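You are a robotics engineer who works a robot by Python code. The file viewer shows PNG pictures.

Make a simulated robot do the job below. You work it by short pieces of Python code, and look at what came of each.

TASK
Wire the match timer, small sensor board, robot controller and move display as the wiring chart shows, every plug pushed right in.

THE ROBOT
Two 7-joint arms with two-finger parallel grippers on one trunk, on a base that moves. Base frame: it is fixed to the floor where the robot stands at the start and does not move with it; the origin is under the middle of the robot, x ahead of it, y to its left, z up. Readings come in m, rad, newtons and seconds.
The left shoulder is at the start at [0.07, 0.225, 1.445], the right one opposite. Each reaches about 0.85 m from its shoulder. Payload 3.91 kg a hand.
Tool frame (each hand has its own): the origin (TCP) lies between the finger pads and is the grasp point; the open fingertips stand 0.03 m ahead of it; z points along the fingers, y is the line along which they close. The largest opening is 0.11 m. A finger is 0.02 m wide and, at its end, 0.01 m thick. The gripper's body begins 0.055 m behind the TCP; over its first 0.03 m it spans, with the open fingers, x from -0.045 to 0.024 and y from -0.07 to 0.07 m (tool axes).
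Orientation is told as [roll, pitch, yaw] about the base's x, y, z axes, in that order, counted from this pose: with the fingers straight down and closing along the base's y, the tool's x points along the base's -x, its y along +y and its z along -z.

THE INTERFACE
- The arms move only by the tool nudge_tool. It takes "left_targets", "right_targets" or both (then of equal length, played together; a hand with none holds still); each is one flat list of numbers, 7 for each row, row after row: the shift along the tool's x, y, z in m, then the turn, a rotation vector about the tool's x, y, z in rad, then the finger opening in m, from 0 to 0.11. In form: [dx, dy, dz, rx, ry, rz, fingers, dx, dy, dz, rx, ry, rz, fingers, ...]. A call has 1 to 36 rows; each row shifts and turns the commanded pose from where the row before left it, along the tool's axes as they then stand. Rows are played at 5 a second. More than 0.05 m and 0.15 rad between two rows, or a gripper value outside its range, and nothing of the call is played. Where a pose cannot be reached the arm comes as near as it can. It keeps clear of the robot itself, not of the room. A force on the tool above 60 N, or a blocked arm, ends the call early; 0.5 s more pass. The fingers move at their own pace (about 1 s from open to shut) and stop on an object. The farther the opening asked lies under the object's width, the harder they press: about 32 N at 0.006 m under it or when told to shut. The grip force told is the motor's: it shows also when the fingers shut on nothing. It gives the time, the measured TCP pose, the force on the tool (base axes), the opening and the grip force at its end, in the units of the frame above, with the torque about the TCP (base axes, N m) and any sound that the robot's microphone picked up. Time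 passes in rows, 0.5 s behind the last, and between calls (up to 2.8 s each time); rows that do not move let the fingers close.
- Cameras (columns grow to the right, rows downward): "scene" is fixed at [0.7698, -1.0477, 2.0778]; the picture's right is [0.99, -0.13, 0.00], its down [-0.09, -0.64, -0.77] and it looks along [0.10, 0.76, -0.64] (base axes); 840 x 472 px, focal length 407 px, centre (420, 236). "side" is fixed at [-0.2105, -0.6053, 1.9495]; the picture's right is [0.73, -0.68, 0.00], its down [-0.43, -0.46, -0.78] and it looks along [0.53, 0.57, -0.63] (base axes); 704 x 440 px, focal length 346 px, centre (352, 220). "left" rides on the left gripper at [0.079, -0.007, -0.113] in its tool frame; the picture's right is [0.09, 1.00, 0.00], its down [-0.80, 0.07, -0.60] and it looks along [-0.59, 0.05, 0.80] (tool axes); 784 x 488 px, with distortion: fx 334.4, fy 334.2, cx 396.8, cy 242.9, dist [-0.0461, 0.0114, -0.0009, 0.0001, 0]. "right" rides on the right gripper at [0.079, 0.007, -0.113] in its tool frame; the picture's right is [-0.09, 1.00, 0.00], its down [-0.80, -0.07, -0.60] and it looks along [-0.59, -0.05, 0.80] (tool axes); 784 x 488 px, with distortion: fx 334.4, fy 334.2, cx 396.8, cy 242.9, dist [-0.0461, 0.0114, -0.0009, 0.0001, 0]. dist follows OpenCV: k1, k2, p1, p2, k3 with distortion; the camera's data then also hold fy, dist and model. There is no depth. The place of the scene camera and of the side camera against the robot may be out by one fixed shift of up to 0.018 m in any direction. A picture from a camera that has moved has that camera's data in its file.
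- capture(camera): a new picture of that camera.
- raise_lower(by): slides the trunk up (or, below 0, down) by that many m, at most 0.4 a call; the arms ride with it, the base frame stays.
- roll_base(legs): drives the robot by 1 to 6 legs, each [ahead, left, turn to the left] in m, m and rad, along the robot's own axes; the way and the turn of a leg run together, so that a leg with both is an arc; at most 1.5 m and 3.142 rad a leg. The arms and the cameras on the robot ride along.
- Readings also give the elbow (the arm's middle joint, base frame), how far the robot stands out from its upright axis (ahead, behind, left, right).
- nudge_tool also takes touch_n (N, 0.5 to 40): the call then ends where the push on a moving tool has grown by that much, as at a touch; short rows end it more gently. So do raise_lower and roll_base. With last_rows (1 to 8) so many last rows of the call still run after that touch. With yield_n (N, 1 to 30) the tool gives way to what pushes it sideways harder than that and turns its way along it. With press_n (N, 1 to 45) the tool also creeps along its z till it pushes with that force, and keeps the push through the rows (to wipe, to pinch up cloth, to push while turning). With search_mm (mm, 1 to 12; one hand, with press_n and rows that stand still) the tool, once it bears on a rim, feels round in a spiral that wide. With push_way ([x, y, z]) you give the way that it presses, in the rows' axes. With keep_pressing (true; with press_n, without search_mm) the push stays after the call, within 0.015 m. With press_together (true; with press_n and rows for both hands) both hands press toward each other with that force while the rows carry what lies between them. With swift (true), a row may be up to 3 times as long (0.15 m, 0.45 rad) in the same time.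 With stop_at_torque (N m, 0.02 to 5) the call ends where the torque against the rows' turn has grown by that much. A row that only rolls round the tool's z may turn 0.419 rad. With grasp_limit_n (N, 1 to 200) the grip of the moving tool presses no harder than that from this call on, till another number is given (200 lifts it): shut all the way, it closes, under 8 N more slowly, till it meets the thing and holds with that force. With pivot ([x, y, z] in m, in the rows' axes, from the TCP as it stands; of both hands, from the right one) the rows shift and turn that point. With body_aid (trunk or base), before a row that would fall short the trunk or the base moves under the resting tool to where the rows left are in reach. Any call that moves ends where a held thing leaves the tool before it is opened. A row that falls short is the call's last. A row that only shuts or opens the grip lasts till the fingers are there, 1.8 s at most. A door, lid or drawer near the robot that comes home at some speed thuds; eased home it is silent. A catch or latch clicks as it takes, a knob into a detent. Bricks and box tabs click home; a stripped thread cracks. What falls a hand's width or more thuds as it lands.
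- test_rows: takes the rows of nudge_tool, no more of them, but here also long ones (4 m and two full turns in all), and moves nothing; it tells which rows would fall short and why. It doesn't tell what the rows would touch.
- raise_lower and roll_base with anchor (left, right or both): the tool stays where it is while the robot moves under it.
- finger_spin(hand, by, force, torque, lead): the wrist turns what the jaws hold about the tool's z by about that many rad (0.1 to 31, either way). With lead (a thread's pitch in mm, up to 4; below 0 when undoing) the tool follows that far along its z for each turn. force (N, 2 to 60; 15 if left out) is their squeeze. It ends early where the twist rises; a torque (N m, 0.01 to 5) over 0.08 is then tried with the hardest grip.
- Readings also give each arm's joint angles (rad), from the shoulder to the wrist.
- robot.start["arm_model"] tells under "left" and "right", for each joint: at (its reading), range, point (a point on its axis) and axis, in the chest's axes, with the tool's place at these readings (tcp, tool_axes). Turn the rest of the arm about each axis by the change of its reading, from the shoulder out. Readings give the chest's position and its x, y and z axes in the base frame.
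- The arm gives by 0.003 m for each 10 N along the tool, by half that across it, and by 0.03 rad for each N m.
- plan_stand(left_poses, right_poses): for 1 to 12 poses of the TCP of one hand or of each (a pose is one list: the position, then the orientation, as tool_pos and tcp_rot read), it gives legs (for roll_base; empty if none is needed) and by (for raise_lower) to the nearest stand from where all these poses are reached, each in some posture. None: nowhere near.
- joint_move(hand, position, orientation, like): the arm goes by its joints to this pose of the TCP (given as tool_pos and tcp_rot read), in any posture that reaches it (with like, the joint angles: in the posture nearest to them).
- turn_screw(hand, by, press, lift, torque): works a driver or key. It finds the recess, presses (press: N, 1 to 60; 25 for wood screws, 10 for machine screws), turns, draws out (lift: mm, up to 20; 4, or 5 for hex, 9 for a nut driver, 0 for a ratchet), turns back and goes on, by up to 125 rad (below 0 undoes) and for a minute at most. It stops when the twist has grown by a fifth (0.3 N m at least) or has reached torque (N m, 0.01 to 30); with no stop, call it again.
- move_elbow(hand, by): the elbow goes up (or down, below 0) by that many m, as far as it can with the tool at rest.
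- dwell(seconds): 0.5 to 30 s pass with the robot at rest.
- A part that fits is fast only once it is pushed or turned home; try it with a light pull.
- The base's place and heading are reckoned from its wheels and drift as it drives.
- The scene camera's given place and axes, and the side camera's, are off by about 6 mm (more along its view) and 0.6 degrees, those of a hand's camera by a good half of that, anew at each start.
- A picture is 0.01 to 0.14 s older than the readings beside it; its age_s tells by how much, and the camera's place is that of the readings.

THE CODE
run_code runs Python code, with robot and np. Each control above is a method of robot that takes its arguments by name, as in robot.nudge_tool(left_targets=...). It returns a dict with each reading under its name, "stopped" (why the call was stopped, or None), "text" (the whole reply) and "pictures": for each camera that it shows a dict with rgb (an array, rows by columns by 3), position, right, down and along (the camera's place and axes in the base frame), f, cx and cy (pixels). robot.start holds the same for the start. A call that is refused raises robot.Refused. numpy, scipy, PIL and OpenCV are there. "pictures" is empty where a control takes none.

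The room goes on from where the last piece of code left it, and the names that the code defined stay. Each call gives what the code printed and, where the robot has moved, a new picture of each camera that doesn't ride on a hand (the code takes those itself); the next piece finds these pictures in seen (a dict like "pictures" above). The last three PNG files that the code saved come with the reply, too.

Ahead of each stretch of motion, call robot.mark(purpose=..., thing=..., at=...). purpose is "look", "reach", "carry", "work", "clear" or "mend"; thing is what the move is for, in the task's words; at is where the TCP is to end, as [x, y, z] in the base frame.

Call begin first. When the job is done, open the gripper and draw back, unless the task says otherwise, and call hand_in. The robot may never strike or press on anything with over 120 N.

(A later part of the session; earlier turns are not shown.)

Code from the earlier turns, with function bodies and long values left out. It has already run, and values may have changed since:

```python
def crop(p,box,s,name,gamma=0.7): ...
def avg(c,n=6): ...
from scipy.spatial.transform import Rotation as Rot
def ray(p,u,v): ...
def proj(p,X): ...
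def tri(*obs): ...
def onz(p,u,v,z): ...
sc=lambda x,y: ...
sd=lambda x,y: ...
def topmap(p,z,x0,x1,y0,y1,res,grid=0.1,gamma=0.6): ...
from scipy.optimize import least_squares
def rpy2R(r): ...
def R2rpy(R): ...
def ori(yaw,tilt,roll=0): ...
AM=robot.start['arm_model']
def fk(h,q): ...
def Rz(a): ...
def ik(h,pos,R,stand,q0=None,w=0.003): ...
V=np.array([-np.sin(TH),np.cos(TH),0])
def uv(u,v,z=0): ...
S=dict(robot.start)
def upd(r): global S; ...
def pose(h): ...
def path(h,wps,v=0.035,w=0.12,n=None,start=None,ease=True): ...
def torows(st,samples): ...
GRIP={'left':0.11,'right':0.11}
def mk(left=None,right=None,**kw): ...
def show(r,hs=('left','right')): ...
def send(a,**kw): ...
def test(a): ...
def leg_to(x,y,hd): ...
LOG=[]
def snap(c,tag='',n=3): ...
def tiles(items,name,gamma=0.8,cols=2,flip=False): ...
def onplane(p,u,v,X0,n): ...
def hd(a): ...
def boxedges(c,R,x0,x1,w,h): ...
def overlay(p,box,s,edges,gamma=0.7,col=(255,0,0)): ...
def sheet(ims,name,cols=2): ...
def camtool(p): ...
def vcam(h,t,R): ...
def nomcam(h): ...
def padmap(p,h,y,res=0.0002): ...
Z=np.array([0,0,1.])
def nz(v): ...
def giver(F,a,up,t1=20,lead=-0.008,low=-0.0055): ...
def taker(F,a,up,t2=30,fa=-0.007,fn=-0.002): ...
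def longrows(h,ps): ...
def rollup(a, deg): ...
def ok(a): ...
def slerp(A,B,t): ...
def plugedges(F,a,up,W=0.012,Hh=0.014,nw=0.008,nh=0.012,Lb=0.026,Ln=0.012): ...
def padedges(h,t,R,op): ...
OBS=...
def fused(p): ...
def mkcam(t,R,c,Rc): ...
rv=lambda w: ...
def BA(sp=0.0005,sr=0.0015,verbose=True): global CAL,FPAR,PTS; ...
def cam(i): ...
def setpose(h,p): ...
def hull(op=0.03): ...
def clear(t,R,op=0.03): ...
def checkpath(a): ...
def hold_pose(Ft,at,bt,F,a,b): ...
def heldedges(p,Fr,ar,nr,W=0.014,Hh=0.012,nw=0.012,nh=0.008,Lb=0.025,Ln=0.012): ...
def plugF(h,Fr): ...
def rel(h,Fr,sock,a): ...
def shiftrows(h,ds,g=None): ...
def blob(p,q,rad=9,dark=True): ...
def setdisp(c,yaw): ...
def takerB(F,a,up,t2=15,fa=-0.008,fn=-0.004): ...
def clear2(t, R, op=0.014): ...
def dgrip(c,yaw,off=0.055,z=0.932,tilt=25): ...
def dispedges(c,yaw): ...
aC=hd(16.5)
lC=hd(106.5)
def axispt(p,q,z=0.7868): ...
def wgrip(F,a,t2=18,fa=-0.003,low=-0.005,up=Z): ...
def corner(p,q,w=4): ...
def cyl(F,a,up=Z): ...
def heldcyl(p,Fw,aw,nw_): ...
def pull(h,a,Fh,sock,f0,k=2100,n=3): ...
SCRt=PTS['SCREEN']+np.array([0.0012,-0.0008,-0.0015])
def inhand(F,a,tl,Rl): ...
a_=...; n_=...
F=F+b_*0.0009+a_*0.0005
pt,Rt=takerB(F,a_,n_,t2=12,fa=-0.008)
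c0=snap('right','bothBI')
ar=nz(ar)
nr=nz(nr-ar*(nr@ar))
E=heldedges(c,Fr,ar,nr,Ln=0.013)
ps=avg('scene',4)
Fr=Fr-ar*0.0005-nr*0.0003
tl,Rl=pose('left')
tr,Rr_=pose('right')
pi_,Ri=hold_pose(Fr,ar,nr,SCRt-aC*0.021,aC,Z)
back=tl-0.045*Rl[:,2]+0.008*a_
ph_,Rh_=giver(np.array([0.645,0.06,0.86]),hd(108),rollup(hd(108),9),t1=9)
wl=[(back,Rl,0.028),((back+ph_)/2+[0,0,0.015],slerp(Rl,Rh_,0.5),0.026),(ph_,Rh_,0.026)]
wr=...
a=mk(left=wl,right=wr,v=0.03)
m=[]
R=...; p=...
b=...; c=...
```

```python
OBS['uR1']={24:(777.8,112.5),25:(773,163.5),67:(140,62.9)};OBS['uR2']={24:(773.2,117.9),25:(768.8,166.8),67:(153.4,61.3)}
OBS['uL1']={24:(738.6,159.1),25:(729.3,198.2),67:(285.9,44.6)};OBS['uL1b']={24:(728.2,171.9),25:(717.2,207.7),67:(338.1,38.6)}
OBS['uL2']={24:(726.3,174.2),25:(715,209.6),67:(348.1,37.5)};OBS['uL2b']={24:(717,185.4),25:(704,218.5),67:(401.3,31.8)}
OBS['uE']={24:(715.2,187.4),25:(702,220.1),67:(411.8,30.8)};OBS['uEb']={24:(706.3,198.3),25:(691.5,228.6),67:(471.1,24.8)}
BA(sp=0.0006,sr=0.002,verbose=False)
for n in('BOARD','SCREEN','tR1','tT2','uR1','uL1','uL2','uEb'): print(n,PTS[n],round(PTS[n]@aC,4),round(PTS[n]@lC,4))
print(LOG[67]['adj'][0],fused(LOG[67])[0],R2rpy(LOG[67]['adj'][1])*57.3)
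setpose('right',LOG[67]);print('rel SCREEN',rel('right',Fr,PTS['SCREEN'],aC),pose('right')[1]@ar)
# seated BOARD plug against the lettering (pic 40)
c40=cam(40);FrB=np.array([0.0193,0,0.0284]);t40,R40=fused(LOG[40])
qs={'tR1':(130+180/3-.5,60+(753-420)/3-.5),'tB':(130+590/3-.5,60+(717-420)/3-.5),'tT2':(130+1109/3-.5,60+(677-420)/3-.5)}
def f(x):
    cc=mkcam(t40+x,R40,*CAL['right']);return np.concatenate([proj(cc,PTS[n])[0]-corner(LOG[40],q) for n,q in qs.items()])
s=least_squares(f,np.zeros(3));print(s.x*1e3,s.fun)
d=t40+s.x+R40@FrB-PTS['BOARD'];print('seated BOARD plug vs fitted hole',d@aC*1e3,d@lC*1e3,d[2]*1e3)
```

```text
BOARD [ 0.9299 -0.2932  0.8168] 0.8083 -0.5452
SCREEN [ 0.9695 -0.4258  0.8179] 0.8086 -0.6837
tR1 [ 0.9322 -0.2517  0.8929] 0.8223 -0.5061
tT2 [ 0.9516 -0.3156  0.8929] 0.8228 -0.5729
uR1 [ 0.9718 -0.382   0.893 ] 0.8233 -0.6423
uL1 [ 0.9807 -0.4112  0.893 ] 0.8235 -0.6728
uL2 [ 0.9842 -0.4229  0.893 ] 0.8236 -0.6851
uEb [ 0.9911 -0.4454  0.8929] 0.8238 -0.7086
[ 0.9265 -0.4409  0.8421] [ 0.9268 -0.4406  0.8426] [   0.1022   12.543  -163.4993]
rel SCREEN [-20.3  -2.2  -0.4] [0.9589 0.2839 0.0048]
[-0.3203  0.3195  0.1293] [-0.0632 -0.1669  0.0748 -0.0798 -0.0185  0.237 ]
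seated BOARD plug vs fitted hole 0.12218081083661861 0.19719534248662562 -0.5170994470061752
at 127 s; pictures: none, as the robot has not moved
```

```python
SCRt=PTS['SCREEN']-lC*0.0006-Z*0.0011
robot.mark(purpose='work',thing='blue lead into the robot controller SCREEN socket',at=list(map(float,pose('right')[0]+aC*0.02)))
r=send(shiftrows('right',[aC*0.002-Z*0.0007+lC*0.0016,aC*0.001]+[aC*0.0015]*11),touch_n=5)
print(rel('right',Fr,SCRt,aC),np.array(r['right_wrist_force'])@aC)
c=snap('right','inSCREEN1')
def relfit(p,names=('uR1','uL1','uL2','uE','uEb')):
    t,R=fused(p);x=np.zeros(3)
    for w in(9,4):
        cc=mkcam(t+x,R,*CAL['right']);qs={n:corner(p,proj(cc,PTS[n])[0],w) for n in names}
        s=least_squares(lambda x:np.concatenate([proj(mkcam(t+x,R,*CAL['right']),PTS[n])[0]-q for n,q in qs.items()]),x,loss='soft_l1');x=s.x
    d=t+x+R@Fr-SCRt;print('shift',x*1e3,'res',np.abs(s.fun).max().round(2),'plug vs hole',np.round([d@aC*1e3,d@lC*1e3,d[2]*1e3],1))
relfit(c)
```

```text
t 129.3 stopped: stopped in row 11 (right hand): the force on the tool changed by as much as was asked; the commanded pose now lies on the row's line, as far along as the tool got
right [ 0.938  -0.4367  0.8413] [   0.17   12.03 -164.04] F [1.7, -2.6, -0.6] T [-0.02, 0.03, -0.1] op 0.0138 32.3 q [0.487, 0.223, 0.752, 1.005, 0.11, -1.358, 2.203] el [0.5911, -0.2598, 1.0741]
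  > right joints allow a turn about the tool's z of: [2.967, -6.283]
  > stopped in row 11 (right hand): the force on the tool changed by as much as was asked; the commanded pose now lies on the row's line, as far along as the tool got
[-8.4 -1.2 -0.3] 0.8915536530457292
pic 69 right inSCREEN1
shift [-0.7922  1.0014  0.3663] res 0.15 plug vs hole [-8.5  0.4  0.5]
at 129 s; pictures: scene, side
```

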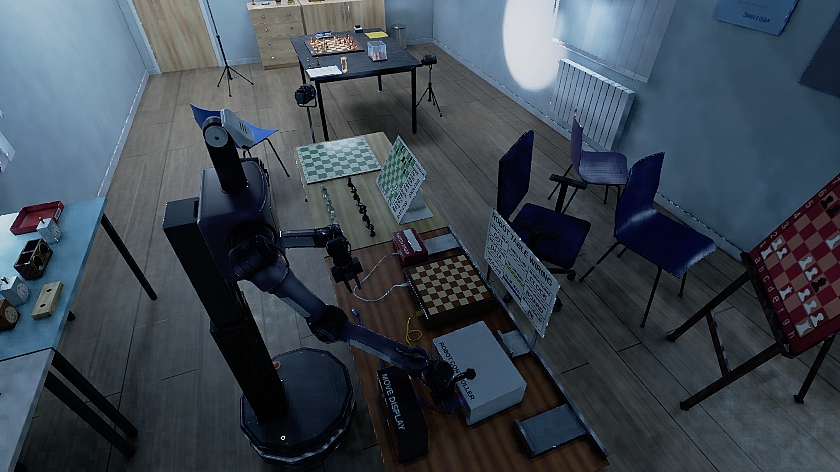

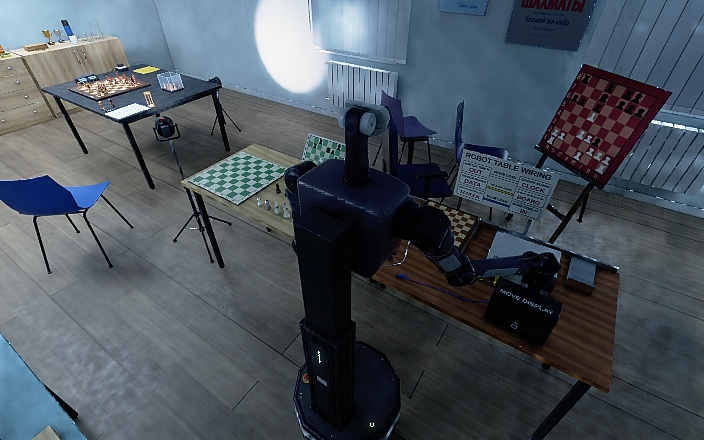

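```python
r=send(shiftrows('right',[aC*0.0016+lC*0.00005]*9+[aC*0]*2),touch_n=26)
print(rel('right',Fr,SCRt,aC),np.array(r['right_wrist_force'])@aC)
c=snap('right','inSCREEN2');relfit(c)
if 'snap' in r['text']:
    r=pull('right',aC,Fr,SCRt,-np.array(r['right_wrist_force'])@aC,k=2150,n=3)
    c=snap('right','pullSCREEN');relfit(c)
b=snap('left','overBO2')
tiles([(b,(290,140,410,300),6)],'a.png',0.7)
ps=avg('scene',4);pd=avg('side',4);tiles([(ps,(335,290,400,350),10),(pd,(385,250,450,310),10)],'b.png',0.55)
```

```text
t 131.6 stopped: None
right [ 0.9465 -0.4332  0.8424] [   0.52   11.86 -164.04] F [-12.5, -8.0, 0.5] T [-0.19, 0.21, -0.1] op 0.0138 31.9 q [0.517, 0.243, 0.721, 0.949, 0.127, -1.337, 2.211] el [0.5974, -0.2683, 1.0776]
  > right joints allow a turn about the tool's z of: [2.967, -6.283]
  > heard: snap
[ 0.7 -0.4  0.7] -14.257369443483794
pic 70 right inSCREEN2
shift [-0.9485  0.7453  0.2137] res 3.12 plug vs hole [-0.3  0.2  0.9]
t 132.9 stopped: None
right [ 0.9461 -0.4332  0.842 ] [   0.86   12.55 -163.92] F [6.9, -5.4, 0.5] T [-0.15, -0.05, -0.26] op 0.0138 32.3 q [0.497, 0.223, 0.738, 0.993, 0.122, -1.339, 2.203] el [0.593, -0.2635, 1.0765]
  > right joints allow a turn about the tool's z of: [2.967, -6.283]
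pull [ 0.6 -0.4  0.6] 5.082173309189351
pic 71 right pullSCREEN
shift [-0.9317  0.4455 -0.1735] res 0.21 plug vs hole [-0.3  0.4  0.4]
pic 72 left overBO2
at 133 s; pictures: scene, side, a.png, b.png
```

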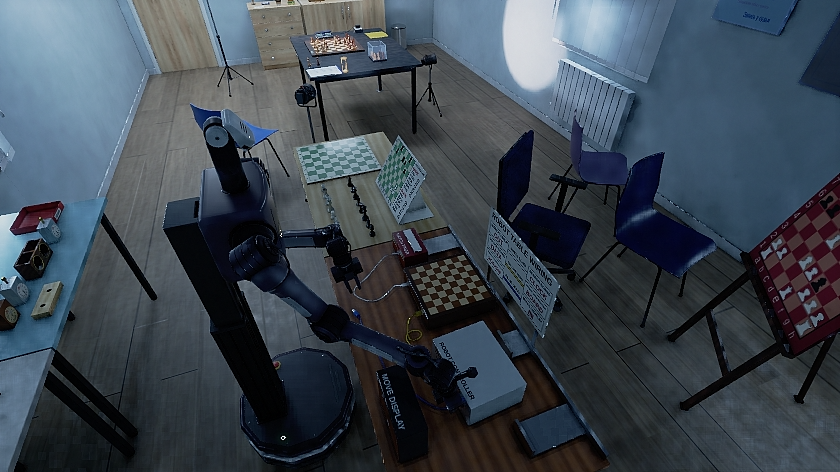

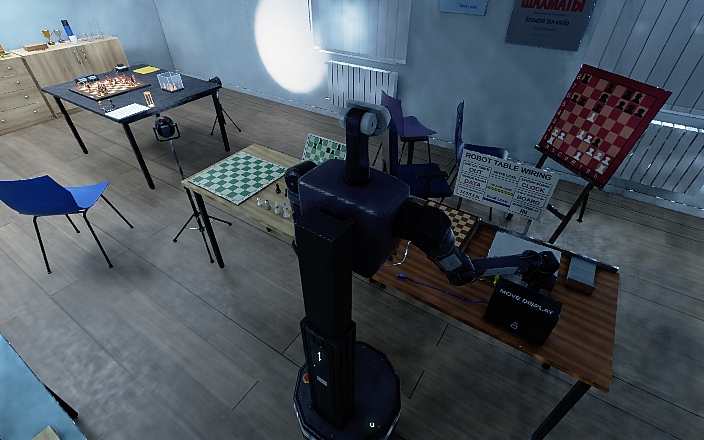

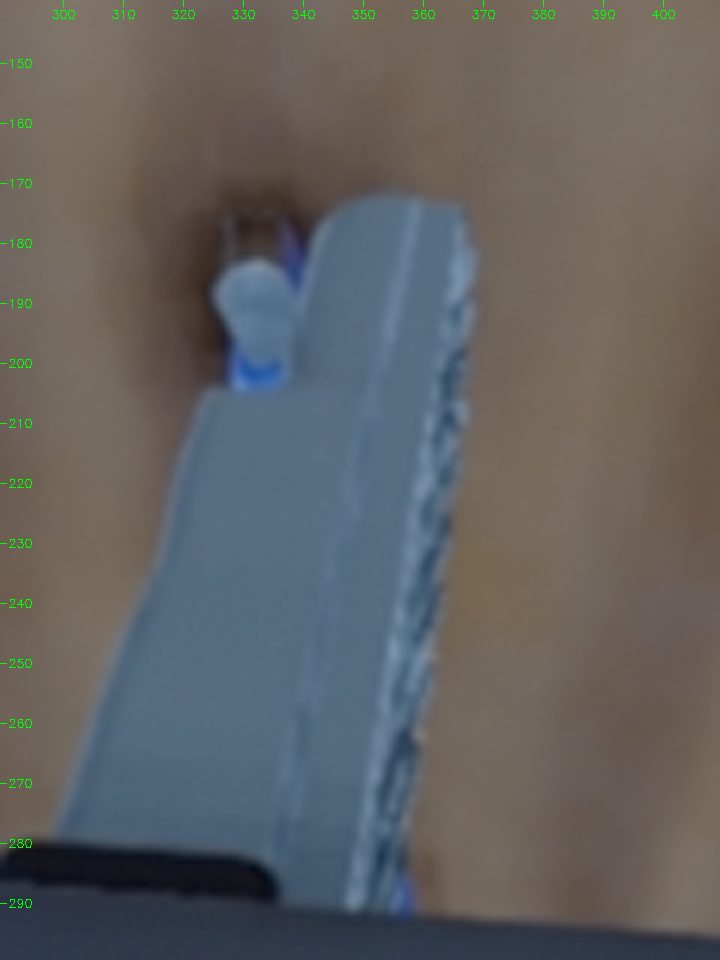

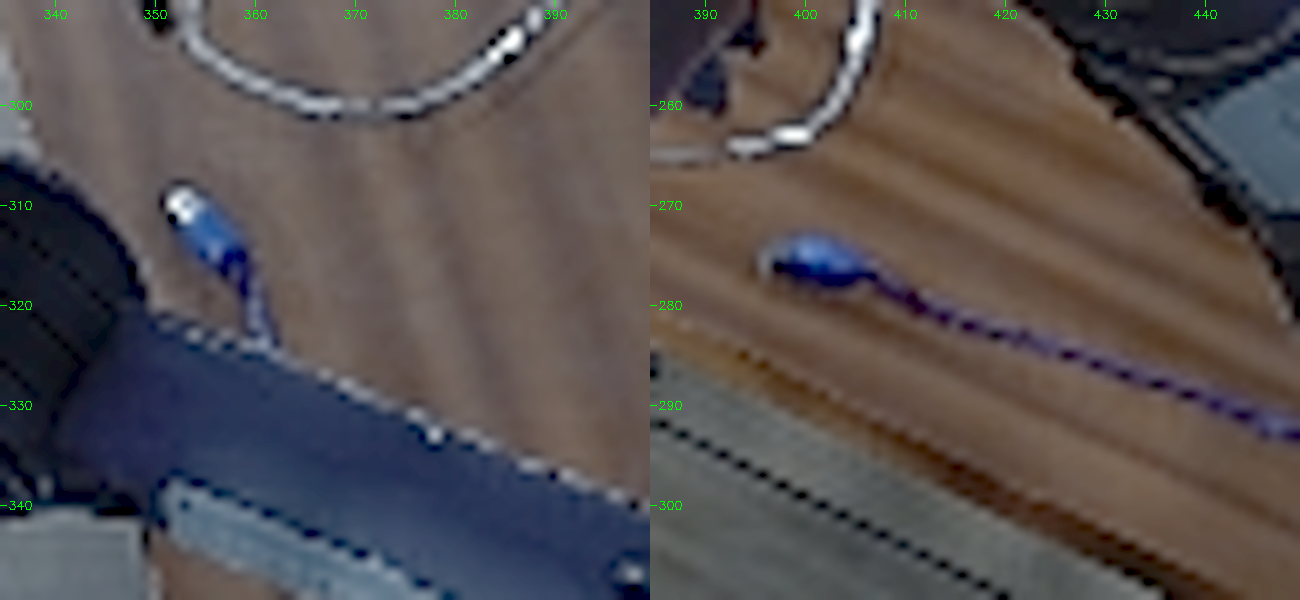

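```python
tipO=onz(cam(72),332.5,183,0.7922)
d1=onz(ps,352,309,0.787)-onz(ps,358.3,316.5,0.787);d2=onz(pd,395.5,276,0.787)-onz(pd,406.5,276.7,0.787)
print(tipO,np.degrees(np.arctan2(d1[1],d1[0])),np.degrees(np.arctan2(d2[1],d2[0])))
aO=hd(125);FO=tipO-aO*0.0135;FO[2]=0.787
setpose('left',LOG[72]);setpose('right',LOG[71]);tl,Rl=pose('left');tr,Rr_=pose('right');GRIP['right']=0.03
pg,Rg=giver(FO,aO,rollup(aO,3),t1=12,lead=-0.008,low=-0.0045)
Bx,By,Bh=S['robot x, y, heading'];print(Bx,By,Bh)
H=np.array([Bx,By,0.905])+hd(13)*0.41+hd(103)*-0.10;aH=hd(45);print(H)
ph,Rh=giver(H,aH,hd(135),t1=12);pt,Rt=taker(H,aH,Z)
wait=(np.array([0.72,-0.215,0.965]),ori(25,28))
wr=[(tr+Z*0.03-aC*0.006,Rr_,0.03),(tr+Z*0.10-aC*0.02+lC*0.03,Rr_,0.03),(np.array([0.86,-0.31,0.985]),rv(Z*np.radians(55))@Rr_,0.034),(np.array([0.78,-0.245,0.98]),rv(-V*np.radians(18))@ori(-40,5),0.034),(wait[0],wait[1],0.034)]
wl=[(pg+Z*0.03,Rg,0.026)]
a=mk(left=wl,right=wr,w=0.14,v=0.04)
a['right_targets']=[0,0,0,0,0,0,0.03]+a['right_targets'];a['left_targets']=[0,0,0,0,0,0,0.026]+a['left_targets']
checkpath(a)
a2={'left_targets':longrows('left',[pose('left')]*4+[(pg+Z*0.03,Rg),(pg,Rg),(pg+Z*0.06,slerp(Rg,Rh,0.15)),(ph,Rh),(ph,Rh)]),'right_targets':longrows('right',[w[:2] for w in wr]+[wait,wait,(pt-0.045*Rt[:,2],Rt),(pt,Rt)])}
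print(robot.test_rows(**a2)['text'])
```

```text
[0.6321 0.0158 0.7922] 120.36344868761006 132.27341924261418
0.3084 -0.0142 0.228
[ 0.7304 -0.0194  0.905 ]
left {'table': (0.031, 30), 'timer': (0.207, 1), 'board': (0.181, 30), 'ctrl': (0.325, 30), 'disp': (0.328, 30)}
right {'table': (0.03, 1), 'timer': (0.415, 29), 'board': (0.185, 19), 'ctrl': (0.009, 1), 'disp': (0.04, 2)}
30 rows: right hand would fall short: row 21, 26 (row 21: the arm would meet the robot's body; short by 0.004 m and 0.052 rad; another posture of the arm reach
right hand would fall short: row 5, 8, 9 (row 5: the arm would meet the robot's body; short by 0.068 m and 1.1 rad; another posture of the arm reaches the last pose; with body_aid the robot looks for a place from which the rows are in reach)
at 133 s; pictures: scene, side
```

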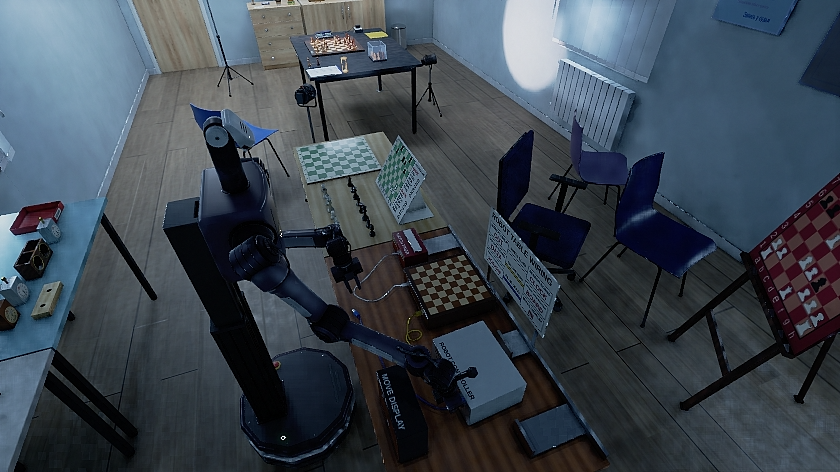

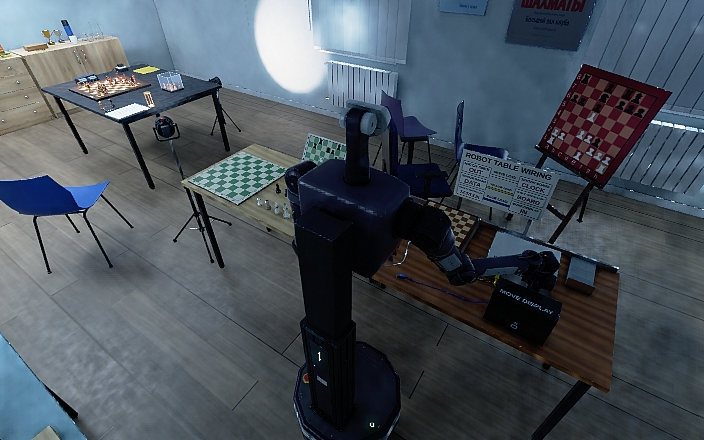

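```python
print(S.keys())
print({k:S[k] for k in S if k not in('pictures','text')})
from PIL import Image
Image.fromarray(robot.capture(camera='scene')['pictures']['scene']['rgb']).resize((1680,944),Image.LANCZOS).save('a.png')
Image.fromarray(robot.capture(camera='side')['pictures']['side']['rgb']).resize((1408,880),Image.LANCZOS).save('b.png')
```

```text
dict_keys(['stopped', 'text', 't', 'left_tool_pos', 'left_tcp_rot', 'left_wrist_force', 'left_torque', 'left_opening', 'left_grip_force', 'left_joint angles', 'left_elbow', 'right_tool_pos', 'right_tcp_rot', 'right_wrist_force', 'right_torque', 'right_opening', 'right_grip_force', 'right_joint angles', 'right_elbow', 'trunk travel left (down, up)', 'robot x, y, heading', 'stands out', 'chest position', 'chest axes', 'pictures', 'arm_model', 'right hand out of reach, approached as far as the arm can', "right joints allow a turn about the tool's z of", "left joints allow a turn about the tool's z of", 'left_mean force', 'right_mean force', 'stopped in row 12 (right hand)', 'heard', 'stopped in row 9 (right hand)', 'stopped in row 10 (left hand)', 'stopped in row 11 (left hand)', 'stopped in row 8 (left hand)', 'stopped in row 11 (right hand)'])
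{'stopped': None, 't': 132.9, 'left_tool_pos': [np.float64(0.6428861440644105), np.float64(0.06361118473522037), np.float64(0.8840791342118648)], 'left_tcp_rot': [np.float64(0.1627909976033325), np.float64(-0.15530342433374944), np.float64(-1.281885152113634)], 'left_wrist_force': [0.0, 0.3, 0.4], 'left_torque': [0.0, 0.03, -0.03], 'left_opening': 0.0258, 'left_grip_force': 0.0, 'left_joint angles': [-0.127, 0.033, -0.443, 1.908, -1.126, -1.538, 0.075], 'left_elbow': [0.3072, 0.2181, 1.0224], 'right_tool_pos': [np.float64(0.945971669596344), np.float64(-0.43311262093684805), np.float64(0.8419542994698467)], 'right_tcp_rot': [np.float64(0.015031618043000794), np.float64(0.21967360977867267), np.float64(-2.8609516829681874)], 'right_wrist_force': [6.9, -5.4, 0.5], 'right_torque': [-0.15, -0.05, -0.26], 'right_opening': 0.0138, 'right_grip_force': 32.3, 'right_joint angles': [0.497, 0.223, 0.738, 0.993, 0.122, -1.339, 2.203], 'right_elbow': [0.593, -0.2635, 1.0765], 'trunk travel left (down, up)': [-0.817, 0.123], 'robot x, y, heading': [0.3084, -0.0142, 0.228], 'stands out': [0.6, 0.265, 0.289, 0.609], 'chest position': [0.3147, -0.0159, 1.3221], 'chest axes': [[0.9747, 0.2233, -0.0042], [-0.2233, 0.9748, 0.003], [0.0048, -0.002, 1.0]], 'arm_model': {'left': {'at': [0.16406, 0.00785, 0.06562, 1.49453, -0.02775, -1.65667, -0.0384], 'range': [[-1.15192, 2.96706], [-0.40143, 2.56563], [-2.56563, 2.56563], [0.03491, 2.51327], [-1.46608, 1.46608], [-2.00713, 2.00713], [-3.00197, 3.00197]], 'point': [[0.0657, 0.1547, 0.0004], [0.0657, 0.2247, 0.0004], [0.0806, 0.2254, -0.0883], [0.1352, 0.2284, -0.2921], [0.4202, 0.2473, -0.2861], [0.4949, 0.2502, -0.2793], [0.4951, 0.2502, -0.3343]], 'axis': [[0.0, -1.0, -0.0002], [0.9861, 0.0, 0.1662], [-0.1662, -0.0081, 0.9861], [0.066, -0.9978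, 0.0029], [-0.0908, -0.0031, 0.9959], [0.0383, -0.9993, 0.0004], [-0.0051, 0.0002, 1.0]], 'slides': [False, False, False, False, False, False, False], 'tcp': [0.4958, 0.2501, -0.4693], 'tool_axes': [[-1.0, 0.0, -0.0051], [0.0, 1.0, -0.0002], [0.0051, -0.0002, -1.0]]}, 'right': {'at': [-0.13544, 0.02339, -0.15603, 1.81567, 0.01606, -1.67621, 0.14172], 'range': [[-1.15192, 2.96706], [-0.40143, 2.56563], [-2.56563, 2.56563], [0.03491, 2.51327], [-1.46608, 1.46608], [-2.00713, 2.00713], [-3.00197, 3.00197]], 'point': [[0.0657, -0.1553, 0.0004], [0.0657, -0.2253, 0.0003], [0.0538, -0.2274, -0.0888], [0.0456, -0.2292, -0.2996], [0.3275, -0.1843, -0.2881], [0.4013, -0.1738, -0.2799], [0.4016, -0.1738, -0.3349]], 'axis': [[0.0, -1.0, -0.0002], [-0.9912, 0.0, 0.1321], [-0.1321, -0.0232, -0.991], [0.157, -0.9876, 0.0022], [0.1091, 0.0151, -0.9939], [0.1413, -0.99, 0.0005], [0.005, 0.0003, -1.0]], 'slides': [False, False, False, False, False, False, False], 'tcp': [0.4023, -0.1737, -0.4699], 'tool_axes': [[-1.0, 0.0, -0.005], [0.0, 1.0, 0.0003], [0.005, 0.0003, -1.0]]}}, 'right hand out of reach, approached as far as the arm can': 'row 1', "right joints allow a turn about the tool's z of": [2.967, -6.283], "left joints allow a turn about the tool's z of": [3.316, -4.887], 'left_mean force': [0.17, 0.18, 0.15], 'right_mean force': [5.66, -5.48, 0.03], 'stopped in row 12 (right hand)': "the force on the tool changed by as much as was asked; the commanded pose now lies on the row's line, as far along as the tool got", 'heard': 'snap', 'stopped in row 9 (right hand)': "the force on the tool changed by as much as was asked; the commanded pose now lies on the row's line, as far along as the tool got", 'stopped in row 10 (left hand)': "the force on the tool changed by as much as was asked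; the commanded pose now lies on the row's line, as far along as the tool got", 'stopped in row 11 (left hand)': "the force on the tool changed by as much as was asked; the commanded pose now lies on the row's line, as far along as the tool got", 'stopped in row 8 (left hand)': "the force on the tool changed by as much as was asked; the commanded pose now lies on the row's line, as far along as the tool got", 'stopped in row 11 (right hand)': "the force on the tool changed by as much as was asked; the commanded pose now lies on the row's line, as far along as the tool got"}
at 133 s; pictures: a.png, b.png
```

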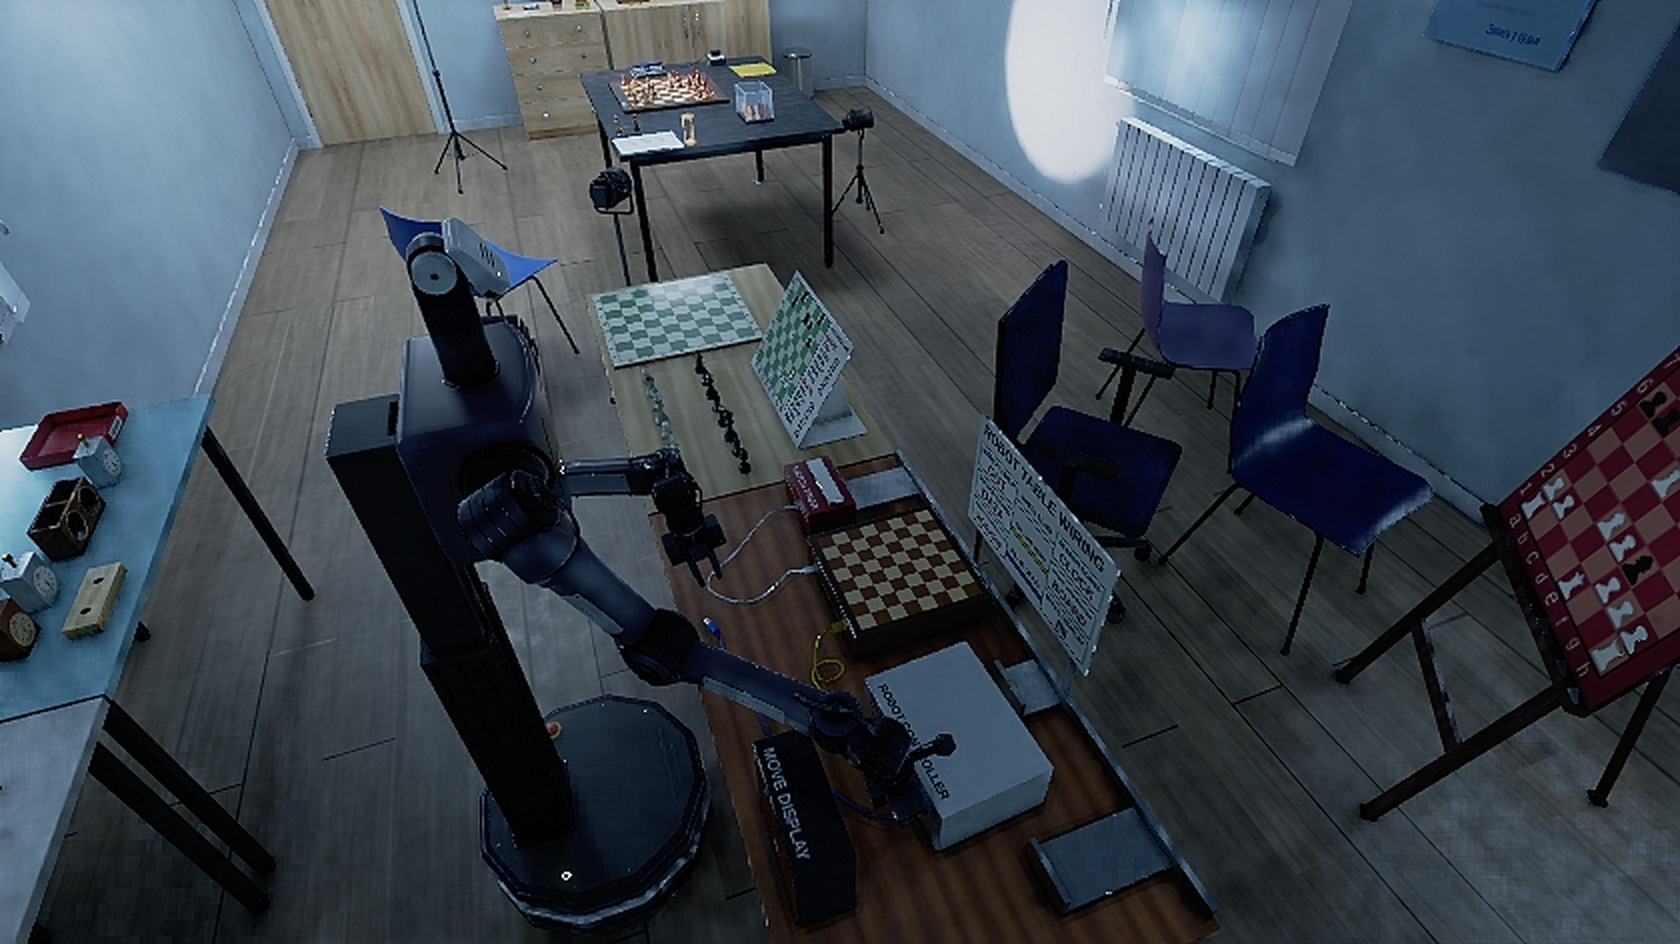

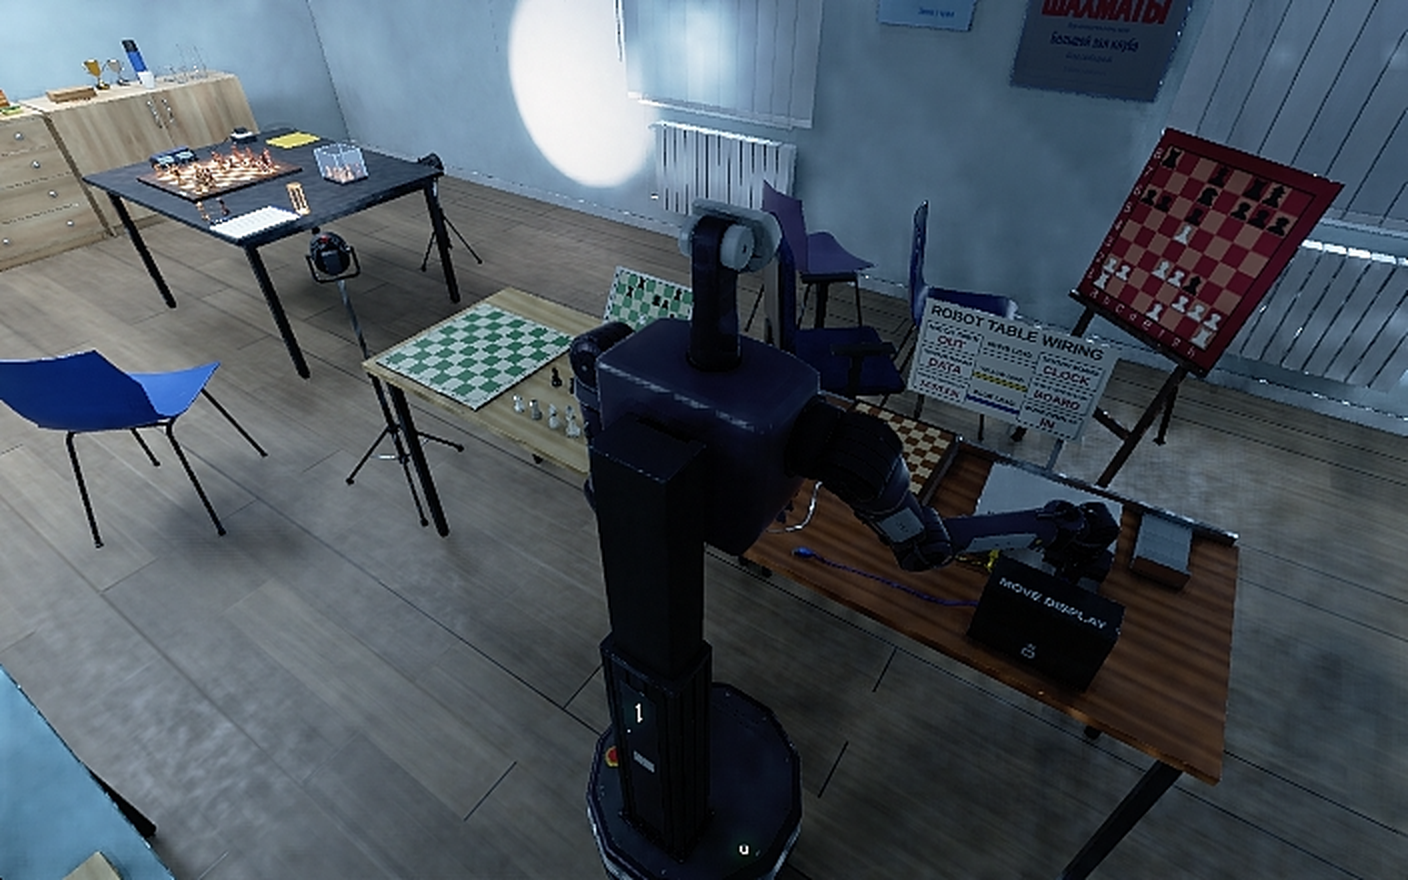

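```python
tr,Rr=pose('right');tl,Rl=pose('left')
pg,Rg=giver(FO,aO,rollup(aO,3),t1=12,lead=-0.008,low=-0.0045)
Ft0,at0,bt0=inhand(FO,aO,pg,Rg)
print(FO,aO,pg,tr,tl)
def yawR(R,deg): return Rz(np.radians(deg))@R
def way(wait):
    return [(tr+Z*.03-aC*.006,Rr),(tr+Z*.10-aC*.02+lC*.03,Rr),(np.array([0.89,-0.32,0.985]),yawR(Rr,55)),(np.array([0.83,-0.24,0.985]),Rot.from_rotvec(-hd(16.5+90)*np.radians(18)).as_matrix()@ori(-40,0)),wait]
for H,hh in [((0.78,-0.07,0.905),35),((0.78,-0.07,0.905),45),((0.78,-0.03,0.905),45),((0.78,0.0,0.905),45),((0.76,-0.07,0.89),35),((0.76,-0.04,0.89),35),((0.80,-0.06,0.905),35)]:
    H=np.array(H);a=hd(hh)
    pt,Rt=taker(H,a,Z)
    ph,Rh=hold_pose(Ft0,at0,bt0,H,a,hd(hh+90))
    wr=way((pt-Rt[:,2]*0.06-hd(hh+90)*0.03,Rt))+[(pt-Rt[:,2]*0.045,Rt),(pt,Rt)]
    wl=[(pg+Z*.03,Rg)]*4+[(pg,Rg),(ph,Rh),(ph,Rh)]
    t=robot.test_rows(right_targets=longrows('right',wr),left_targets=longrows('left',wl))['text']
    print(H,hh,t[:400]);print()
```

```text
raw [-0.0022 -0.      0.028 ]
[0.6398 0.0047 0.787 ] [-0.5736  0.8192  0.    ] [0.6341 0.0105 0.8139] [ 0.946  -0.4331  0.842 ] [0.6429 0.0636 0.8841]
[ 0.78  -0.07   0.905] 35 right hand would fall short: row 5, 6, 7 (row 5: the arm would meet the robot's body; short by 0.122 m and 1.152 rad; another posture of the arm reaches the last pose; with body_aid the robot looks for a place from which the rows are in reach)

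[ 0.78  -0.07   0.905] 45 right hand would fall short: row 5, 6, 7 (row 5: the arm would meet the robot's body; short by 0.116 m and 1.326 rad; another posture of the arm reaches the last pose; with body_aid the robot looks for a place from which the rows are in reach)

[ 0.78  -0.03   0.905] 45 right hand would fall short: row 5, 6, 7 (row 5: the arm would meet the robot's body; short by 0.144 m and 1.292 rad; another posture of the arm reaches the last pose; with body_aid the robot looks for a place from which the rows are in reach)

[0.78  0.    0.905] 45 right hand would fall short: row 5, 6, 7 (row 5: the arm would meet the robot's body; short by 0.164 m and 1.274 rad; another posture of the arm reaches the last pose; with body_aid the robot looks for a place from which the rows are in reach)

[ 0.76 -0.07  0.89] 35 right hand would fall short: row 5, 6, 7 (row 5: the arm would meet the robot's body; short by 0.133 m and 1.134 rad; another posture of the arm reaches the last pose; with body_aid the robot looks for a place from which the rows are in reach)

[ 0.76 -0.04  0.89] 35 right hand would fall short: row 5, 6, 7 (row 5: the arm would meet the robot's body; short by 0.147 m and 1.1 rad; another posture of the arm reaches the last pose; with body_aid the robot looks for a place from which the rows are in reach)

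[ 0.8   -0.06   0.905] 35 right hand would fall short: row 5, 6, 7 (row 5: the arm would meet the robot's body; short by 0.115 m and 1.117 rad; another posture of the arm reaches the last pose; with body_aid the robot looks for a place from which the rows are in reach)
at 133 s; pictures: scene, side
```

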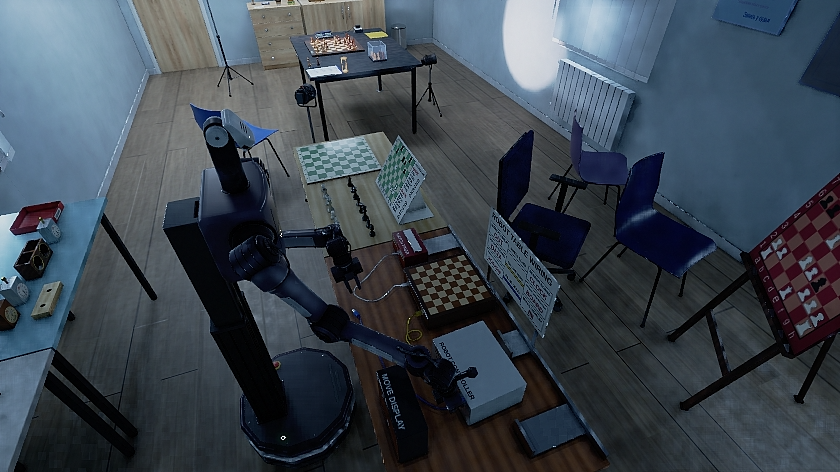

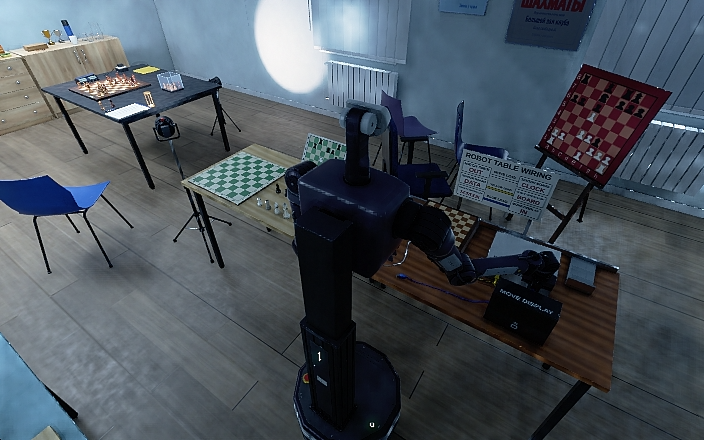

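```python
st=(0.3147,-0.0159,0.2252,1.3221)
q=np.array(S['right_joint angles'])
H=np.array((0.78,-0.05,0.905));hh=40;a=hd(hh);pt,Rt=taker(H,a,Z)
wr=way((pt-Rt[:,2]*0.06-hd(hh+90)*0.03,Rt))+[(pt-Rt[:,2]*0.045,Rt),(pt,Rt)]
def latel(pts): return np.round([(pts[3]-[st[0],st[1],0])@hd(12.9),(pts[3]-[st[0],st[1],0])@hd(102.9),pts[3][2]],3)
for p,R in wr:
    q,e,pts=ik('right',p,R,st,q);print(np.round(p,3),np.round(q,2),round(e,4),latel(pts))
print()
for q0 in ([0,0.3,-0.3,1.8,0,-1.3,0],[0,0.6,-0.6,1.8,0.3,-1.3,0],[-0.2,0.1,-0.5,1.8,0,-1.3,0]):
    q,e,pts=ik('right',*wr[4],st,q0);print(np.round(q,2),round(e,4),latel(pts))
for n in range(2,6):
    print(n,robot.test_rows(right_targets=longrows('right',wr[:n]))['text'][:300])
```

```text
[ 0.94  -0.435  0.872] [ 0.48  0.21  0.72  1.1   0.13 -1.43  2.21] 0.0 [ 0.213 -0.301  1.071]
[ 0.918 -0.41   0.942] [ 0.39  0.16  0.66  1.42  0.17 -1.65  2.25] 0.0 [ 0.194 -0.285  1.057]
[ 0.89  -0.32   0.985] [ 0.44 -0.    0.69  1.6  -0.16 -1.96  1.63] 0.0 [ 0.208 -0.237  1.058]
[ 0.83  -0.24   0.985] [ 0.16 -0.3   0.65  2.02 -0.66 -1.78  0.88] 0.0001 [ 0.13  -0.149  1.039]
[ 0.753 -0.112  0.976] [-0.3  -0.35  0.01  2.28  0.56 -1.52 -1.23] 0.0012 [ 0.002 -0.122  1.047]
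[ 0.739 -0.084  0.963] [-0.38 -0.35 -0.1   2.27  0.58 -1.43 -1.19] 0.0 [-0.018 -0.12   1.053]
[ 0.757 -0.07   0.924] [-0.37 -0.35  0.08  2.13 -0.17 -1.32 -0.56] 0.0007 [-0.017 -0.123  1.052]

[-0.3  -0.35  0.    2.28  0.59 -1.52 -1.25] 0.0007 [ 0.003 -0.122  1.047]
[ 0.08  0.99 -0.36  2.24 -1.12 -0.71  1.55] 0.0002 [ 0.098 -0.471  1.153]
[-0.3  -0.35  0.    2.28  0.59 -1.52 -1.25] 0.0007 [ 0.003 -0.122  1.047]
2 every row is in reach
3 every row is in reach
4 every row is in reach
5 right hand would fall short: row 5 (row 5: the arm would meet the robot's body; short by 0.135 m and 1.239 rad; another posture of the arm reaches the last pose; with body_aid the robot looks for a place from which the rows are in reach)
at 133 s; pictures: scene, side
```

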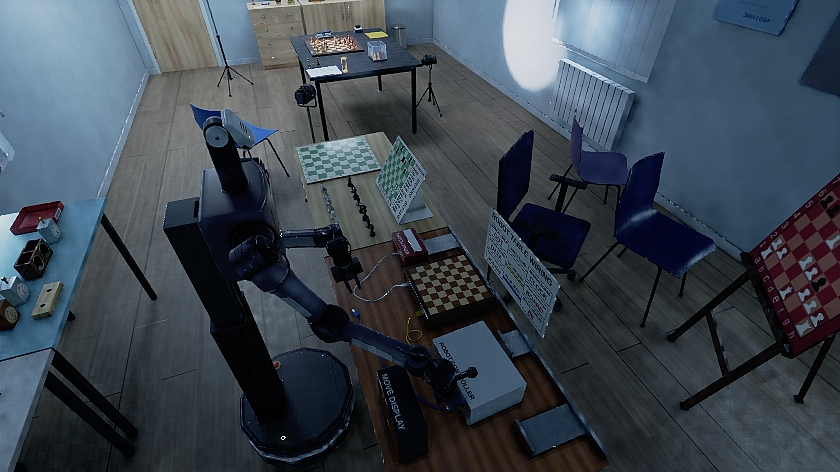

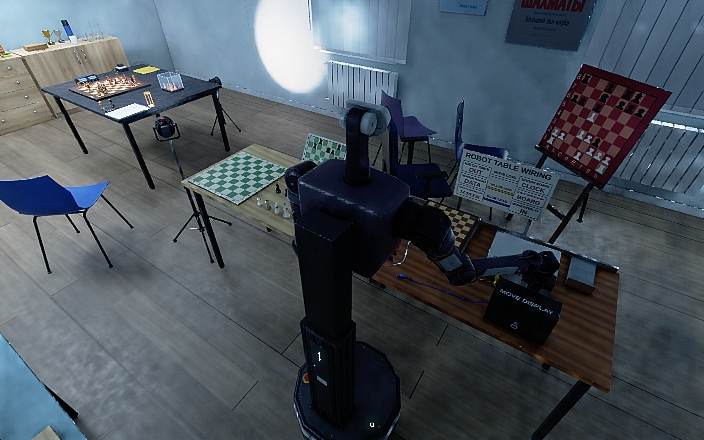

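```python
def family(h,pos,R,stand,j2s=np.arange(-0.3,1.3,0.15)):
    x,y,hd_,zc=stand
    Rb=Rz(hd_);p=Rb.T@(np.array(pos)-[x,y,zc]);Rt=Rb.T@R
    rg=np.array(AM[h]['range']);out=[]
    for j2 in j2s:
        best=None
        for q0 in ([0,j2,0,1.8,0,-1.2,0],[0,j2,-0.5 if h=='right' else 0.5,1.8,-0.8,-1.0,1],[0,j2,0.3,1.8,0.8,-1.0,-1]):
            def f(q):
                a,b,_=fk(h,q);return np.r_[(a-p),0.3*Rot.from_matrix(Rt.T@b).as_rotvec(),0.3*(q[1]-j2)]
            s=least_squares(f,np.clip(q0,rg[:,0]+.06,rg[:,1]-.06),bounds=(rg[:,0]+.05,rg[:,1]-.05))
            if best is None or s.cost<best.cost: best=s
            if best.cost<1e-8: break
        if best.cost<1e-6: out.append((best.x,fk(h,best.x)[2][3]))
    return out
for nm,(p,R) in (('wait',wr[4]),('pre',wr[5]),('take',wr[6])):
    print(nm)
    for q,e in family('right',p,R,st): print('  ',np.round(q,2),np.round(e,3))
```

```text
wait
   [-0.27 -0.3  -0.05  2.26  0.82 -1.54 -1.4 ] [ 0.01  -0.136 -0.281]
   [-0.18 -0.15 -0.15  2.22  1.29 -1.59 -1.68] [ 0.033 -0.177 -0.295]
   [-0.08  0.6  -0.04  2.21 -1.42 -0.87  1.39] [ 0.068 -0.394 -0.248]
   [-0.04  0.75 -0.14  2.22 -1.31 -0.8   1.45] [ 0.077 -0.428 -0.222]
   [ 0.02  0.9  -0.27  2.23 -1.19 -0.74  1.52] [ 0.089 -0.457 -0.19 ]
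   [ 0.14  1.05 -0.45  2.24 -1.07 -0.68  1.59] [ 0.106 -0.481 -0.152]
   [ 0.42  1.2  -0.8   2.25 -0.93 -0.62  1.67] [ 0.129 -0.5   -0.105]
pre
   [-0.24 -0.3  -0.18  2.21  1.26 -1.45 -1.73] [ 0.018 -0.133 -0.282]
   [-0.11  0.45 -0.06  2.2  -1.4  -1.01  1.3 ] [ 0.057 -0.355 -0.271]
   [-0.07  0.6  -0.17  2.21 -1.31 -0.94  1.38] [ 0.068 -0.392 -0.25 ]
   [-0.01  0.75 -0.29  2.22 -1.21 -0.88  1.46] [ 0.084 -0.426 -0.223]
   [ 0.1   0.9  -0.46  2.23 -1.1  -0.81  1.54] [ 0.104 -0.455 -0.19 ]
   [ 0.32  1.05 -0.73  2.24 -0.98 -0.75  1.64] [ 0.13  -0.479 -0.148]
take
   [-0.35 -0.3   0.12  2.12 -0.43 -1.31 -0.31] [-0.014 -0.139 -0.276]
   [-0.3  -0.15  0.14  2.1  -0.82 -1.27  0.17] [-0.002 -0.183 -0.289]
   [-0.26 -0.    0.1   2.08 -0.99 -1.21  0.47] [ 0.009 -0.227 -0.295]
   [-0.22  0.15  0.03  2.07 -1.06 -1.15  0.68] [ 0.02  -0.271 -0.293]
   [-0.19  0.3  -0.05  2.07 -1.07 -1.08  0.85] [ 0.033 -0.313 -0.285]
   [-0.14  0.45 -0.15  2.07 -1.05 -1.02  1.  ] [ 0.048 -0.353 -0.271]
   [-0.07  0.6  -0.28  2.08 -1.01 -0.95  1.13] [ 0.067 -0.39  -0.251]
   [ 0.03  0.75 -0.43  2.09 -0.95 -0.88  1.26] [ 0.09  -0.424 -0.224]
   [ 0.19  0.9  -0.66  2.09 -0.87 -0.81  1.4 ] [ 0.119 -0.453 -0.189]
   [ 0.58  1.05 -1.12  2.1  -0.74 -0.72  1.58] [ 0.164 -0.477 -0.132]
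at 133 s; pictures: none, as the robot has not moved
```

```python
H=np.array((0.78,-0.05,0.905));hh=38;a=hd(hh);pt,Rt=taker(H,a,Z);pre=pt-Rt[:,2]*0.045
fam=family('right',pre,Rt,st,[0.6,0.7]);qg=fam[-1][0];print(qg)
top=(tr+Z*.12-aC*.022+lC*.04,Rr)
q=np.array(S['right_joint angles'])
for p,R in (wr[0],top): q,e,_=ik('right',p,R,st,q)
print(q)
Rb=Rz(st[2]);o=np.array([st[0],st[1],st[3]])
for s in np.linspace(0,1,11):
    t_,R_,pts=fk('right',q+(qg-q)*s);t_=Rb@t_+o;R_=Rb@R_
    c=clear(t_,R_);print(round(s,1),np.round(t_,3),np.round(R_[:,2],2),{k:round(v,3) for k,v in c.items()},np.round(Rb@pts[3]+o,2))
GRIP['right']=0.03
a1=mk(right=[(*wr[0],0.03),(*top,0.03)],left=[(pg+Z*0.03,Rg,0.026)],v=0.025,w=0.12)
checkpath(a1)
```

```text
[-0.0269  0.7    -0.264   2.221  -1.2325 -0.929   1.4681]
[ 0.3819  0.1557  0.6298  1.4899  0.1724 -1.7146  2.2711]
0.0 [ 0.914 -0.401  0.962] [ 0.21  0.05 -0.98] {'table': np.float64(0.15), 'timer': np.float64(0.56), 'board': np.float64(0.271), 'ctrl': np.float64(0.05), 'disp': np.float64(0.072)} [ 0.56 -0.25  1.06]
0.1 [ 0.933 -0.406  0.993] [ 0.3  -0.1  -0.95] {'table': np.float64(0.176), 'timer': np.float64(0.562), 'board': np.float64(0.283), 'ctrl': np.float64(0.068), 'disp': np.float64(0.085)} [ 0.56 -0.27  1.05]
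0.2 [ 0.951 -0.395  1.023] [ 0.41 -0.21 -0.89] {'table': np.float64(0.204), 'timer': np.float64(0.56), 'board': np.float64(0.286), 'ctrl': np.float64(0.091), 'disp': np.float64(0.103)} [ 0.55 -0.28  1.05]
0.3 [ 0.964 -0.369  1.047] [ 0.52 -0.25 -0.82] {'table': np.float64(0.227), 'timer': np.float64(0.523), 'board': np.float64(0.285), 'ctrl': np.float64(0.112), 'disp': np.float64(0.124)} [ 0.54 -0.3   1.05]
0.4 [ 0.97  -0.33   1.062] [ 0.61 -0.24 -0.75] {'table': np.float64(0.242), 'timer': np.float64(0.481), 'board': np.float64(0.275), 'ctrl': np.float64(0.127), 'disp': np.float64(0.144)} [ 0.53 -0.31  1.06]
0.5 [ 0.966 -0.282  1.067] [ 0.69 -0.18 -0.71] {'table': np.float64(0.247), 'timer': np.float64(0.442), 'board': np.float64(0.253), 'ctrl': np.float64(0.132), 'disp': np.float64(0.147)} [ 0.52 -0.33  1.06]
0.6 [ 0.948 -0.231  1.061] [ 0.72 -0.08 -0.69] {'table': np.float64(0.242), 'timer': np.float64(0.41), 'board': np.float64(0.221), 'ctrl': np.float64(0.127), 'disp': np.float64(0.149)} [ 0.52 -0.35  1.06]
0.7 [ 0.917 -0.18   1.044] [ 0.71  0.04 -0.7 ] {'table': np.float64(0.228), 'timer': np.float64(0.388), 'board': np.float64(0.181), 'ctrl': np.float64(0.116), 'disp': np.float64(0.152)} [ 0.51 -0.36  1.07]
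0.8 [ 0.87  -0.135  1.019] [ 0.66  0.15 -0.74] {'table': np.float64(0.206), 'timer': np.float64(0.339), 'board': np.float64(0.148), 'ctrl': np.float64(0.121), 'disp': np.float64(0.159)} [ 0.5  -0.37  1.07]
0.9 [ 0.81  -0.102  0.991] [ 0.55  0.25 -0.8 ] {'table': np.float64(0.179), 'timer': np.float64(0.298), 'board': np.float64(0.142), 'ctrl': np.float64(0.153), 'disp': np.float64(0.171)} [ 0.49 -0.39  1.08]
1.0 [ 0.738 -0.083  0.963] [ 0.39  0.31 -0.87] {'table': np.float64(0.151), 'timer': np.float64(0.29), 'board': np.float64(0.162), 'ctrl': np.float64(0.204), 'disp': np.float64(0.191)} [ 0.48 -0.4   1.09]
left {'table': (0.031, 8), 'timer': (0.208, 1), 'board': (0.181, 8), 'ctrl': (0.325, 8), 'disp': (0.328, 8)}
right {'table': (0.038, 1), 'timer': (0.56, 8), 'board': (0.255, 1), 'ctrl': (0.01, 1), 'disp': (0.039, 1)}
8 rows: every row is in reach
at 133 s; pictures: scene, side
```

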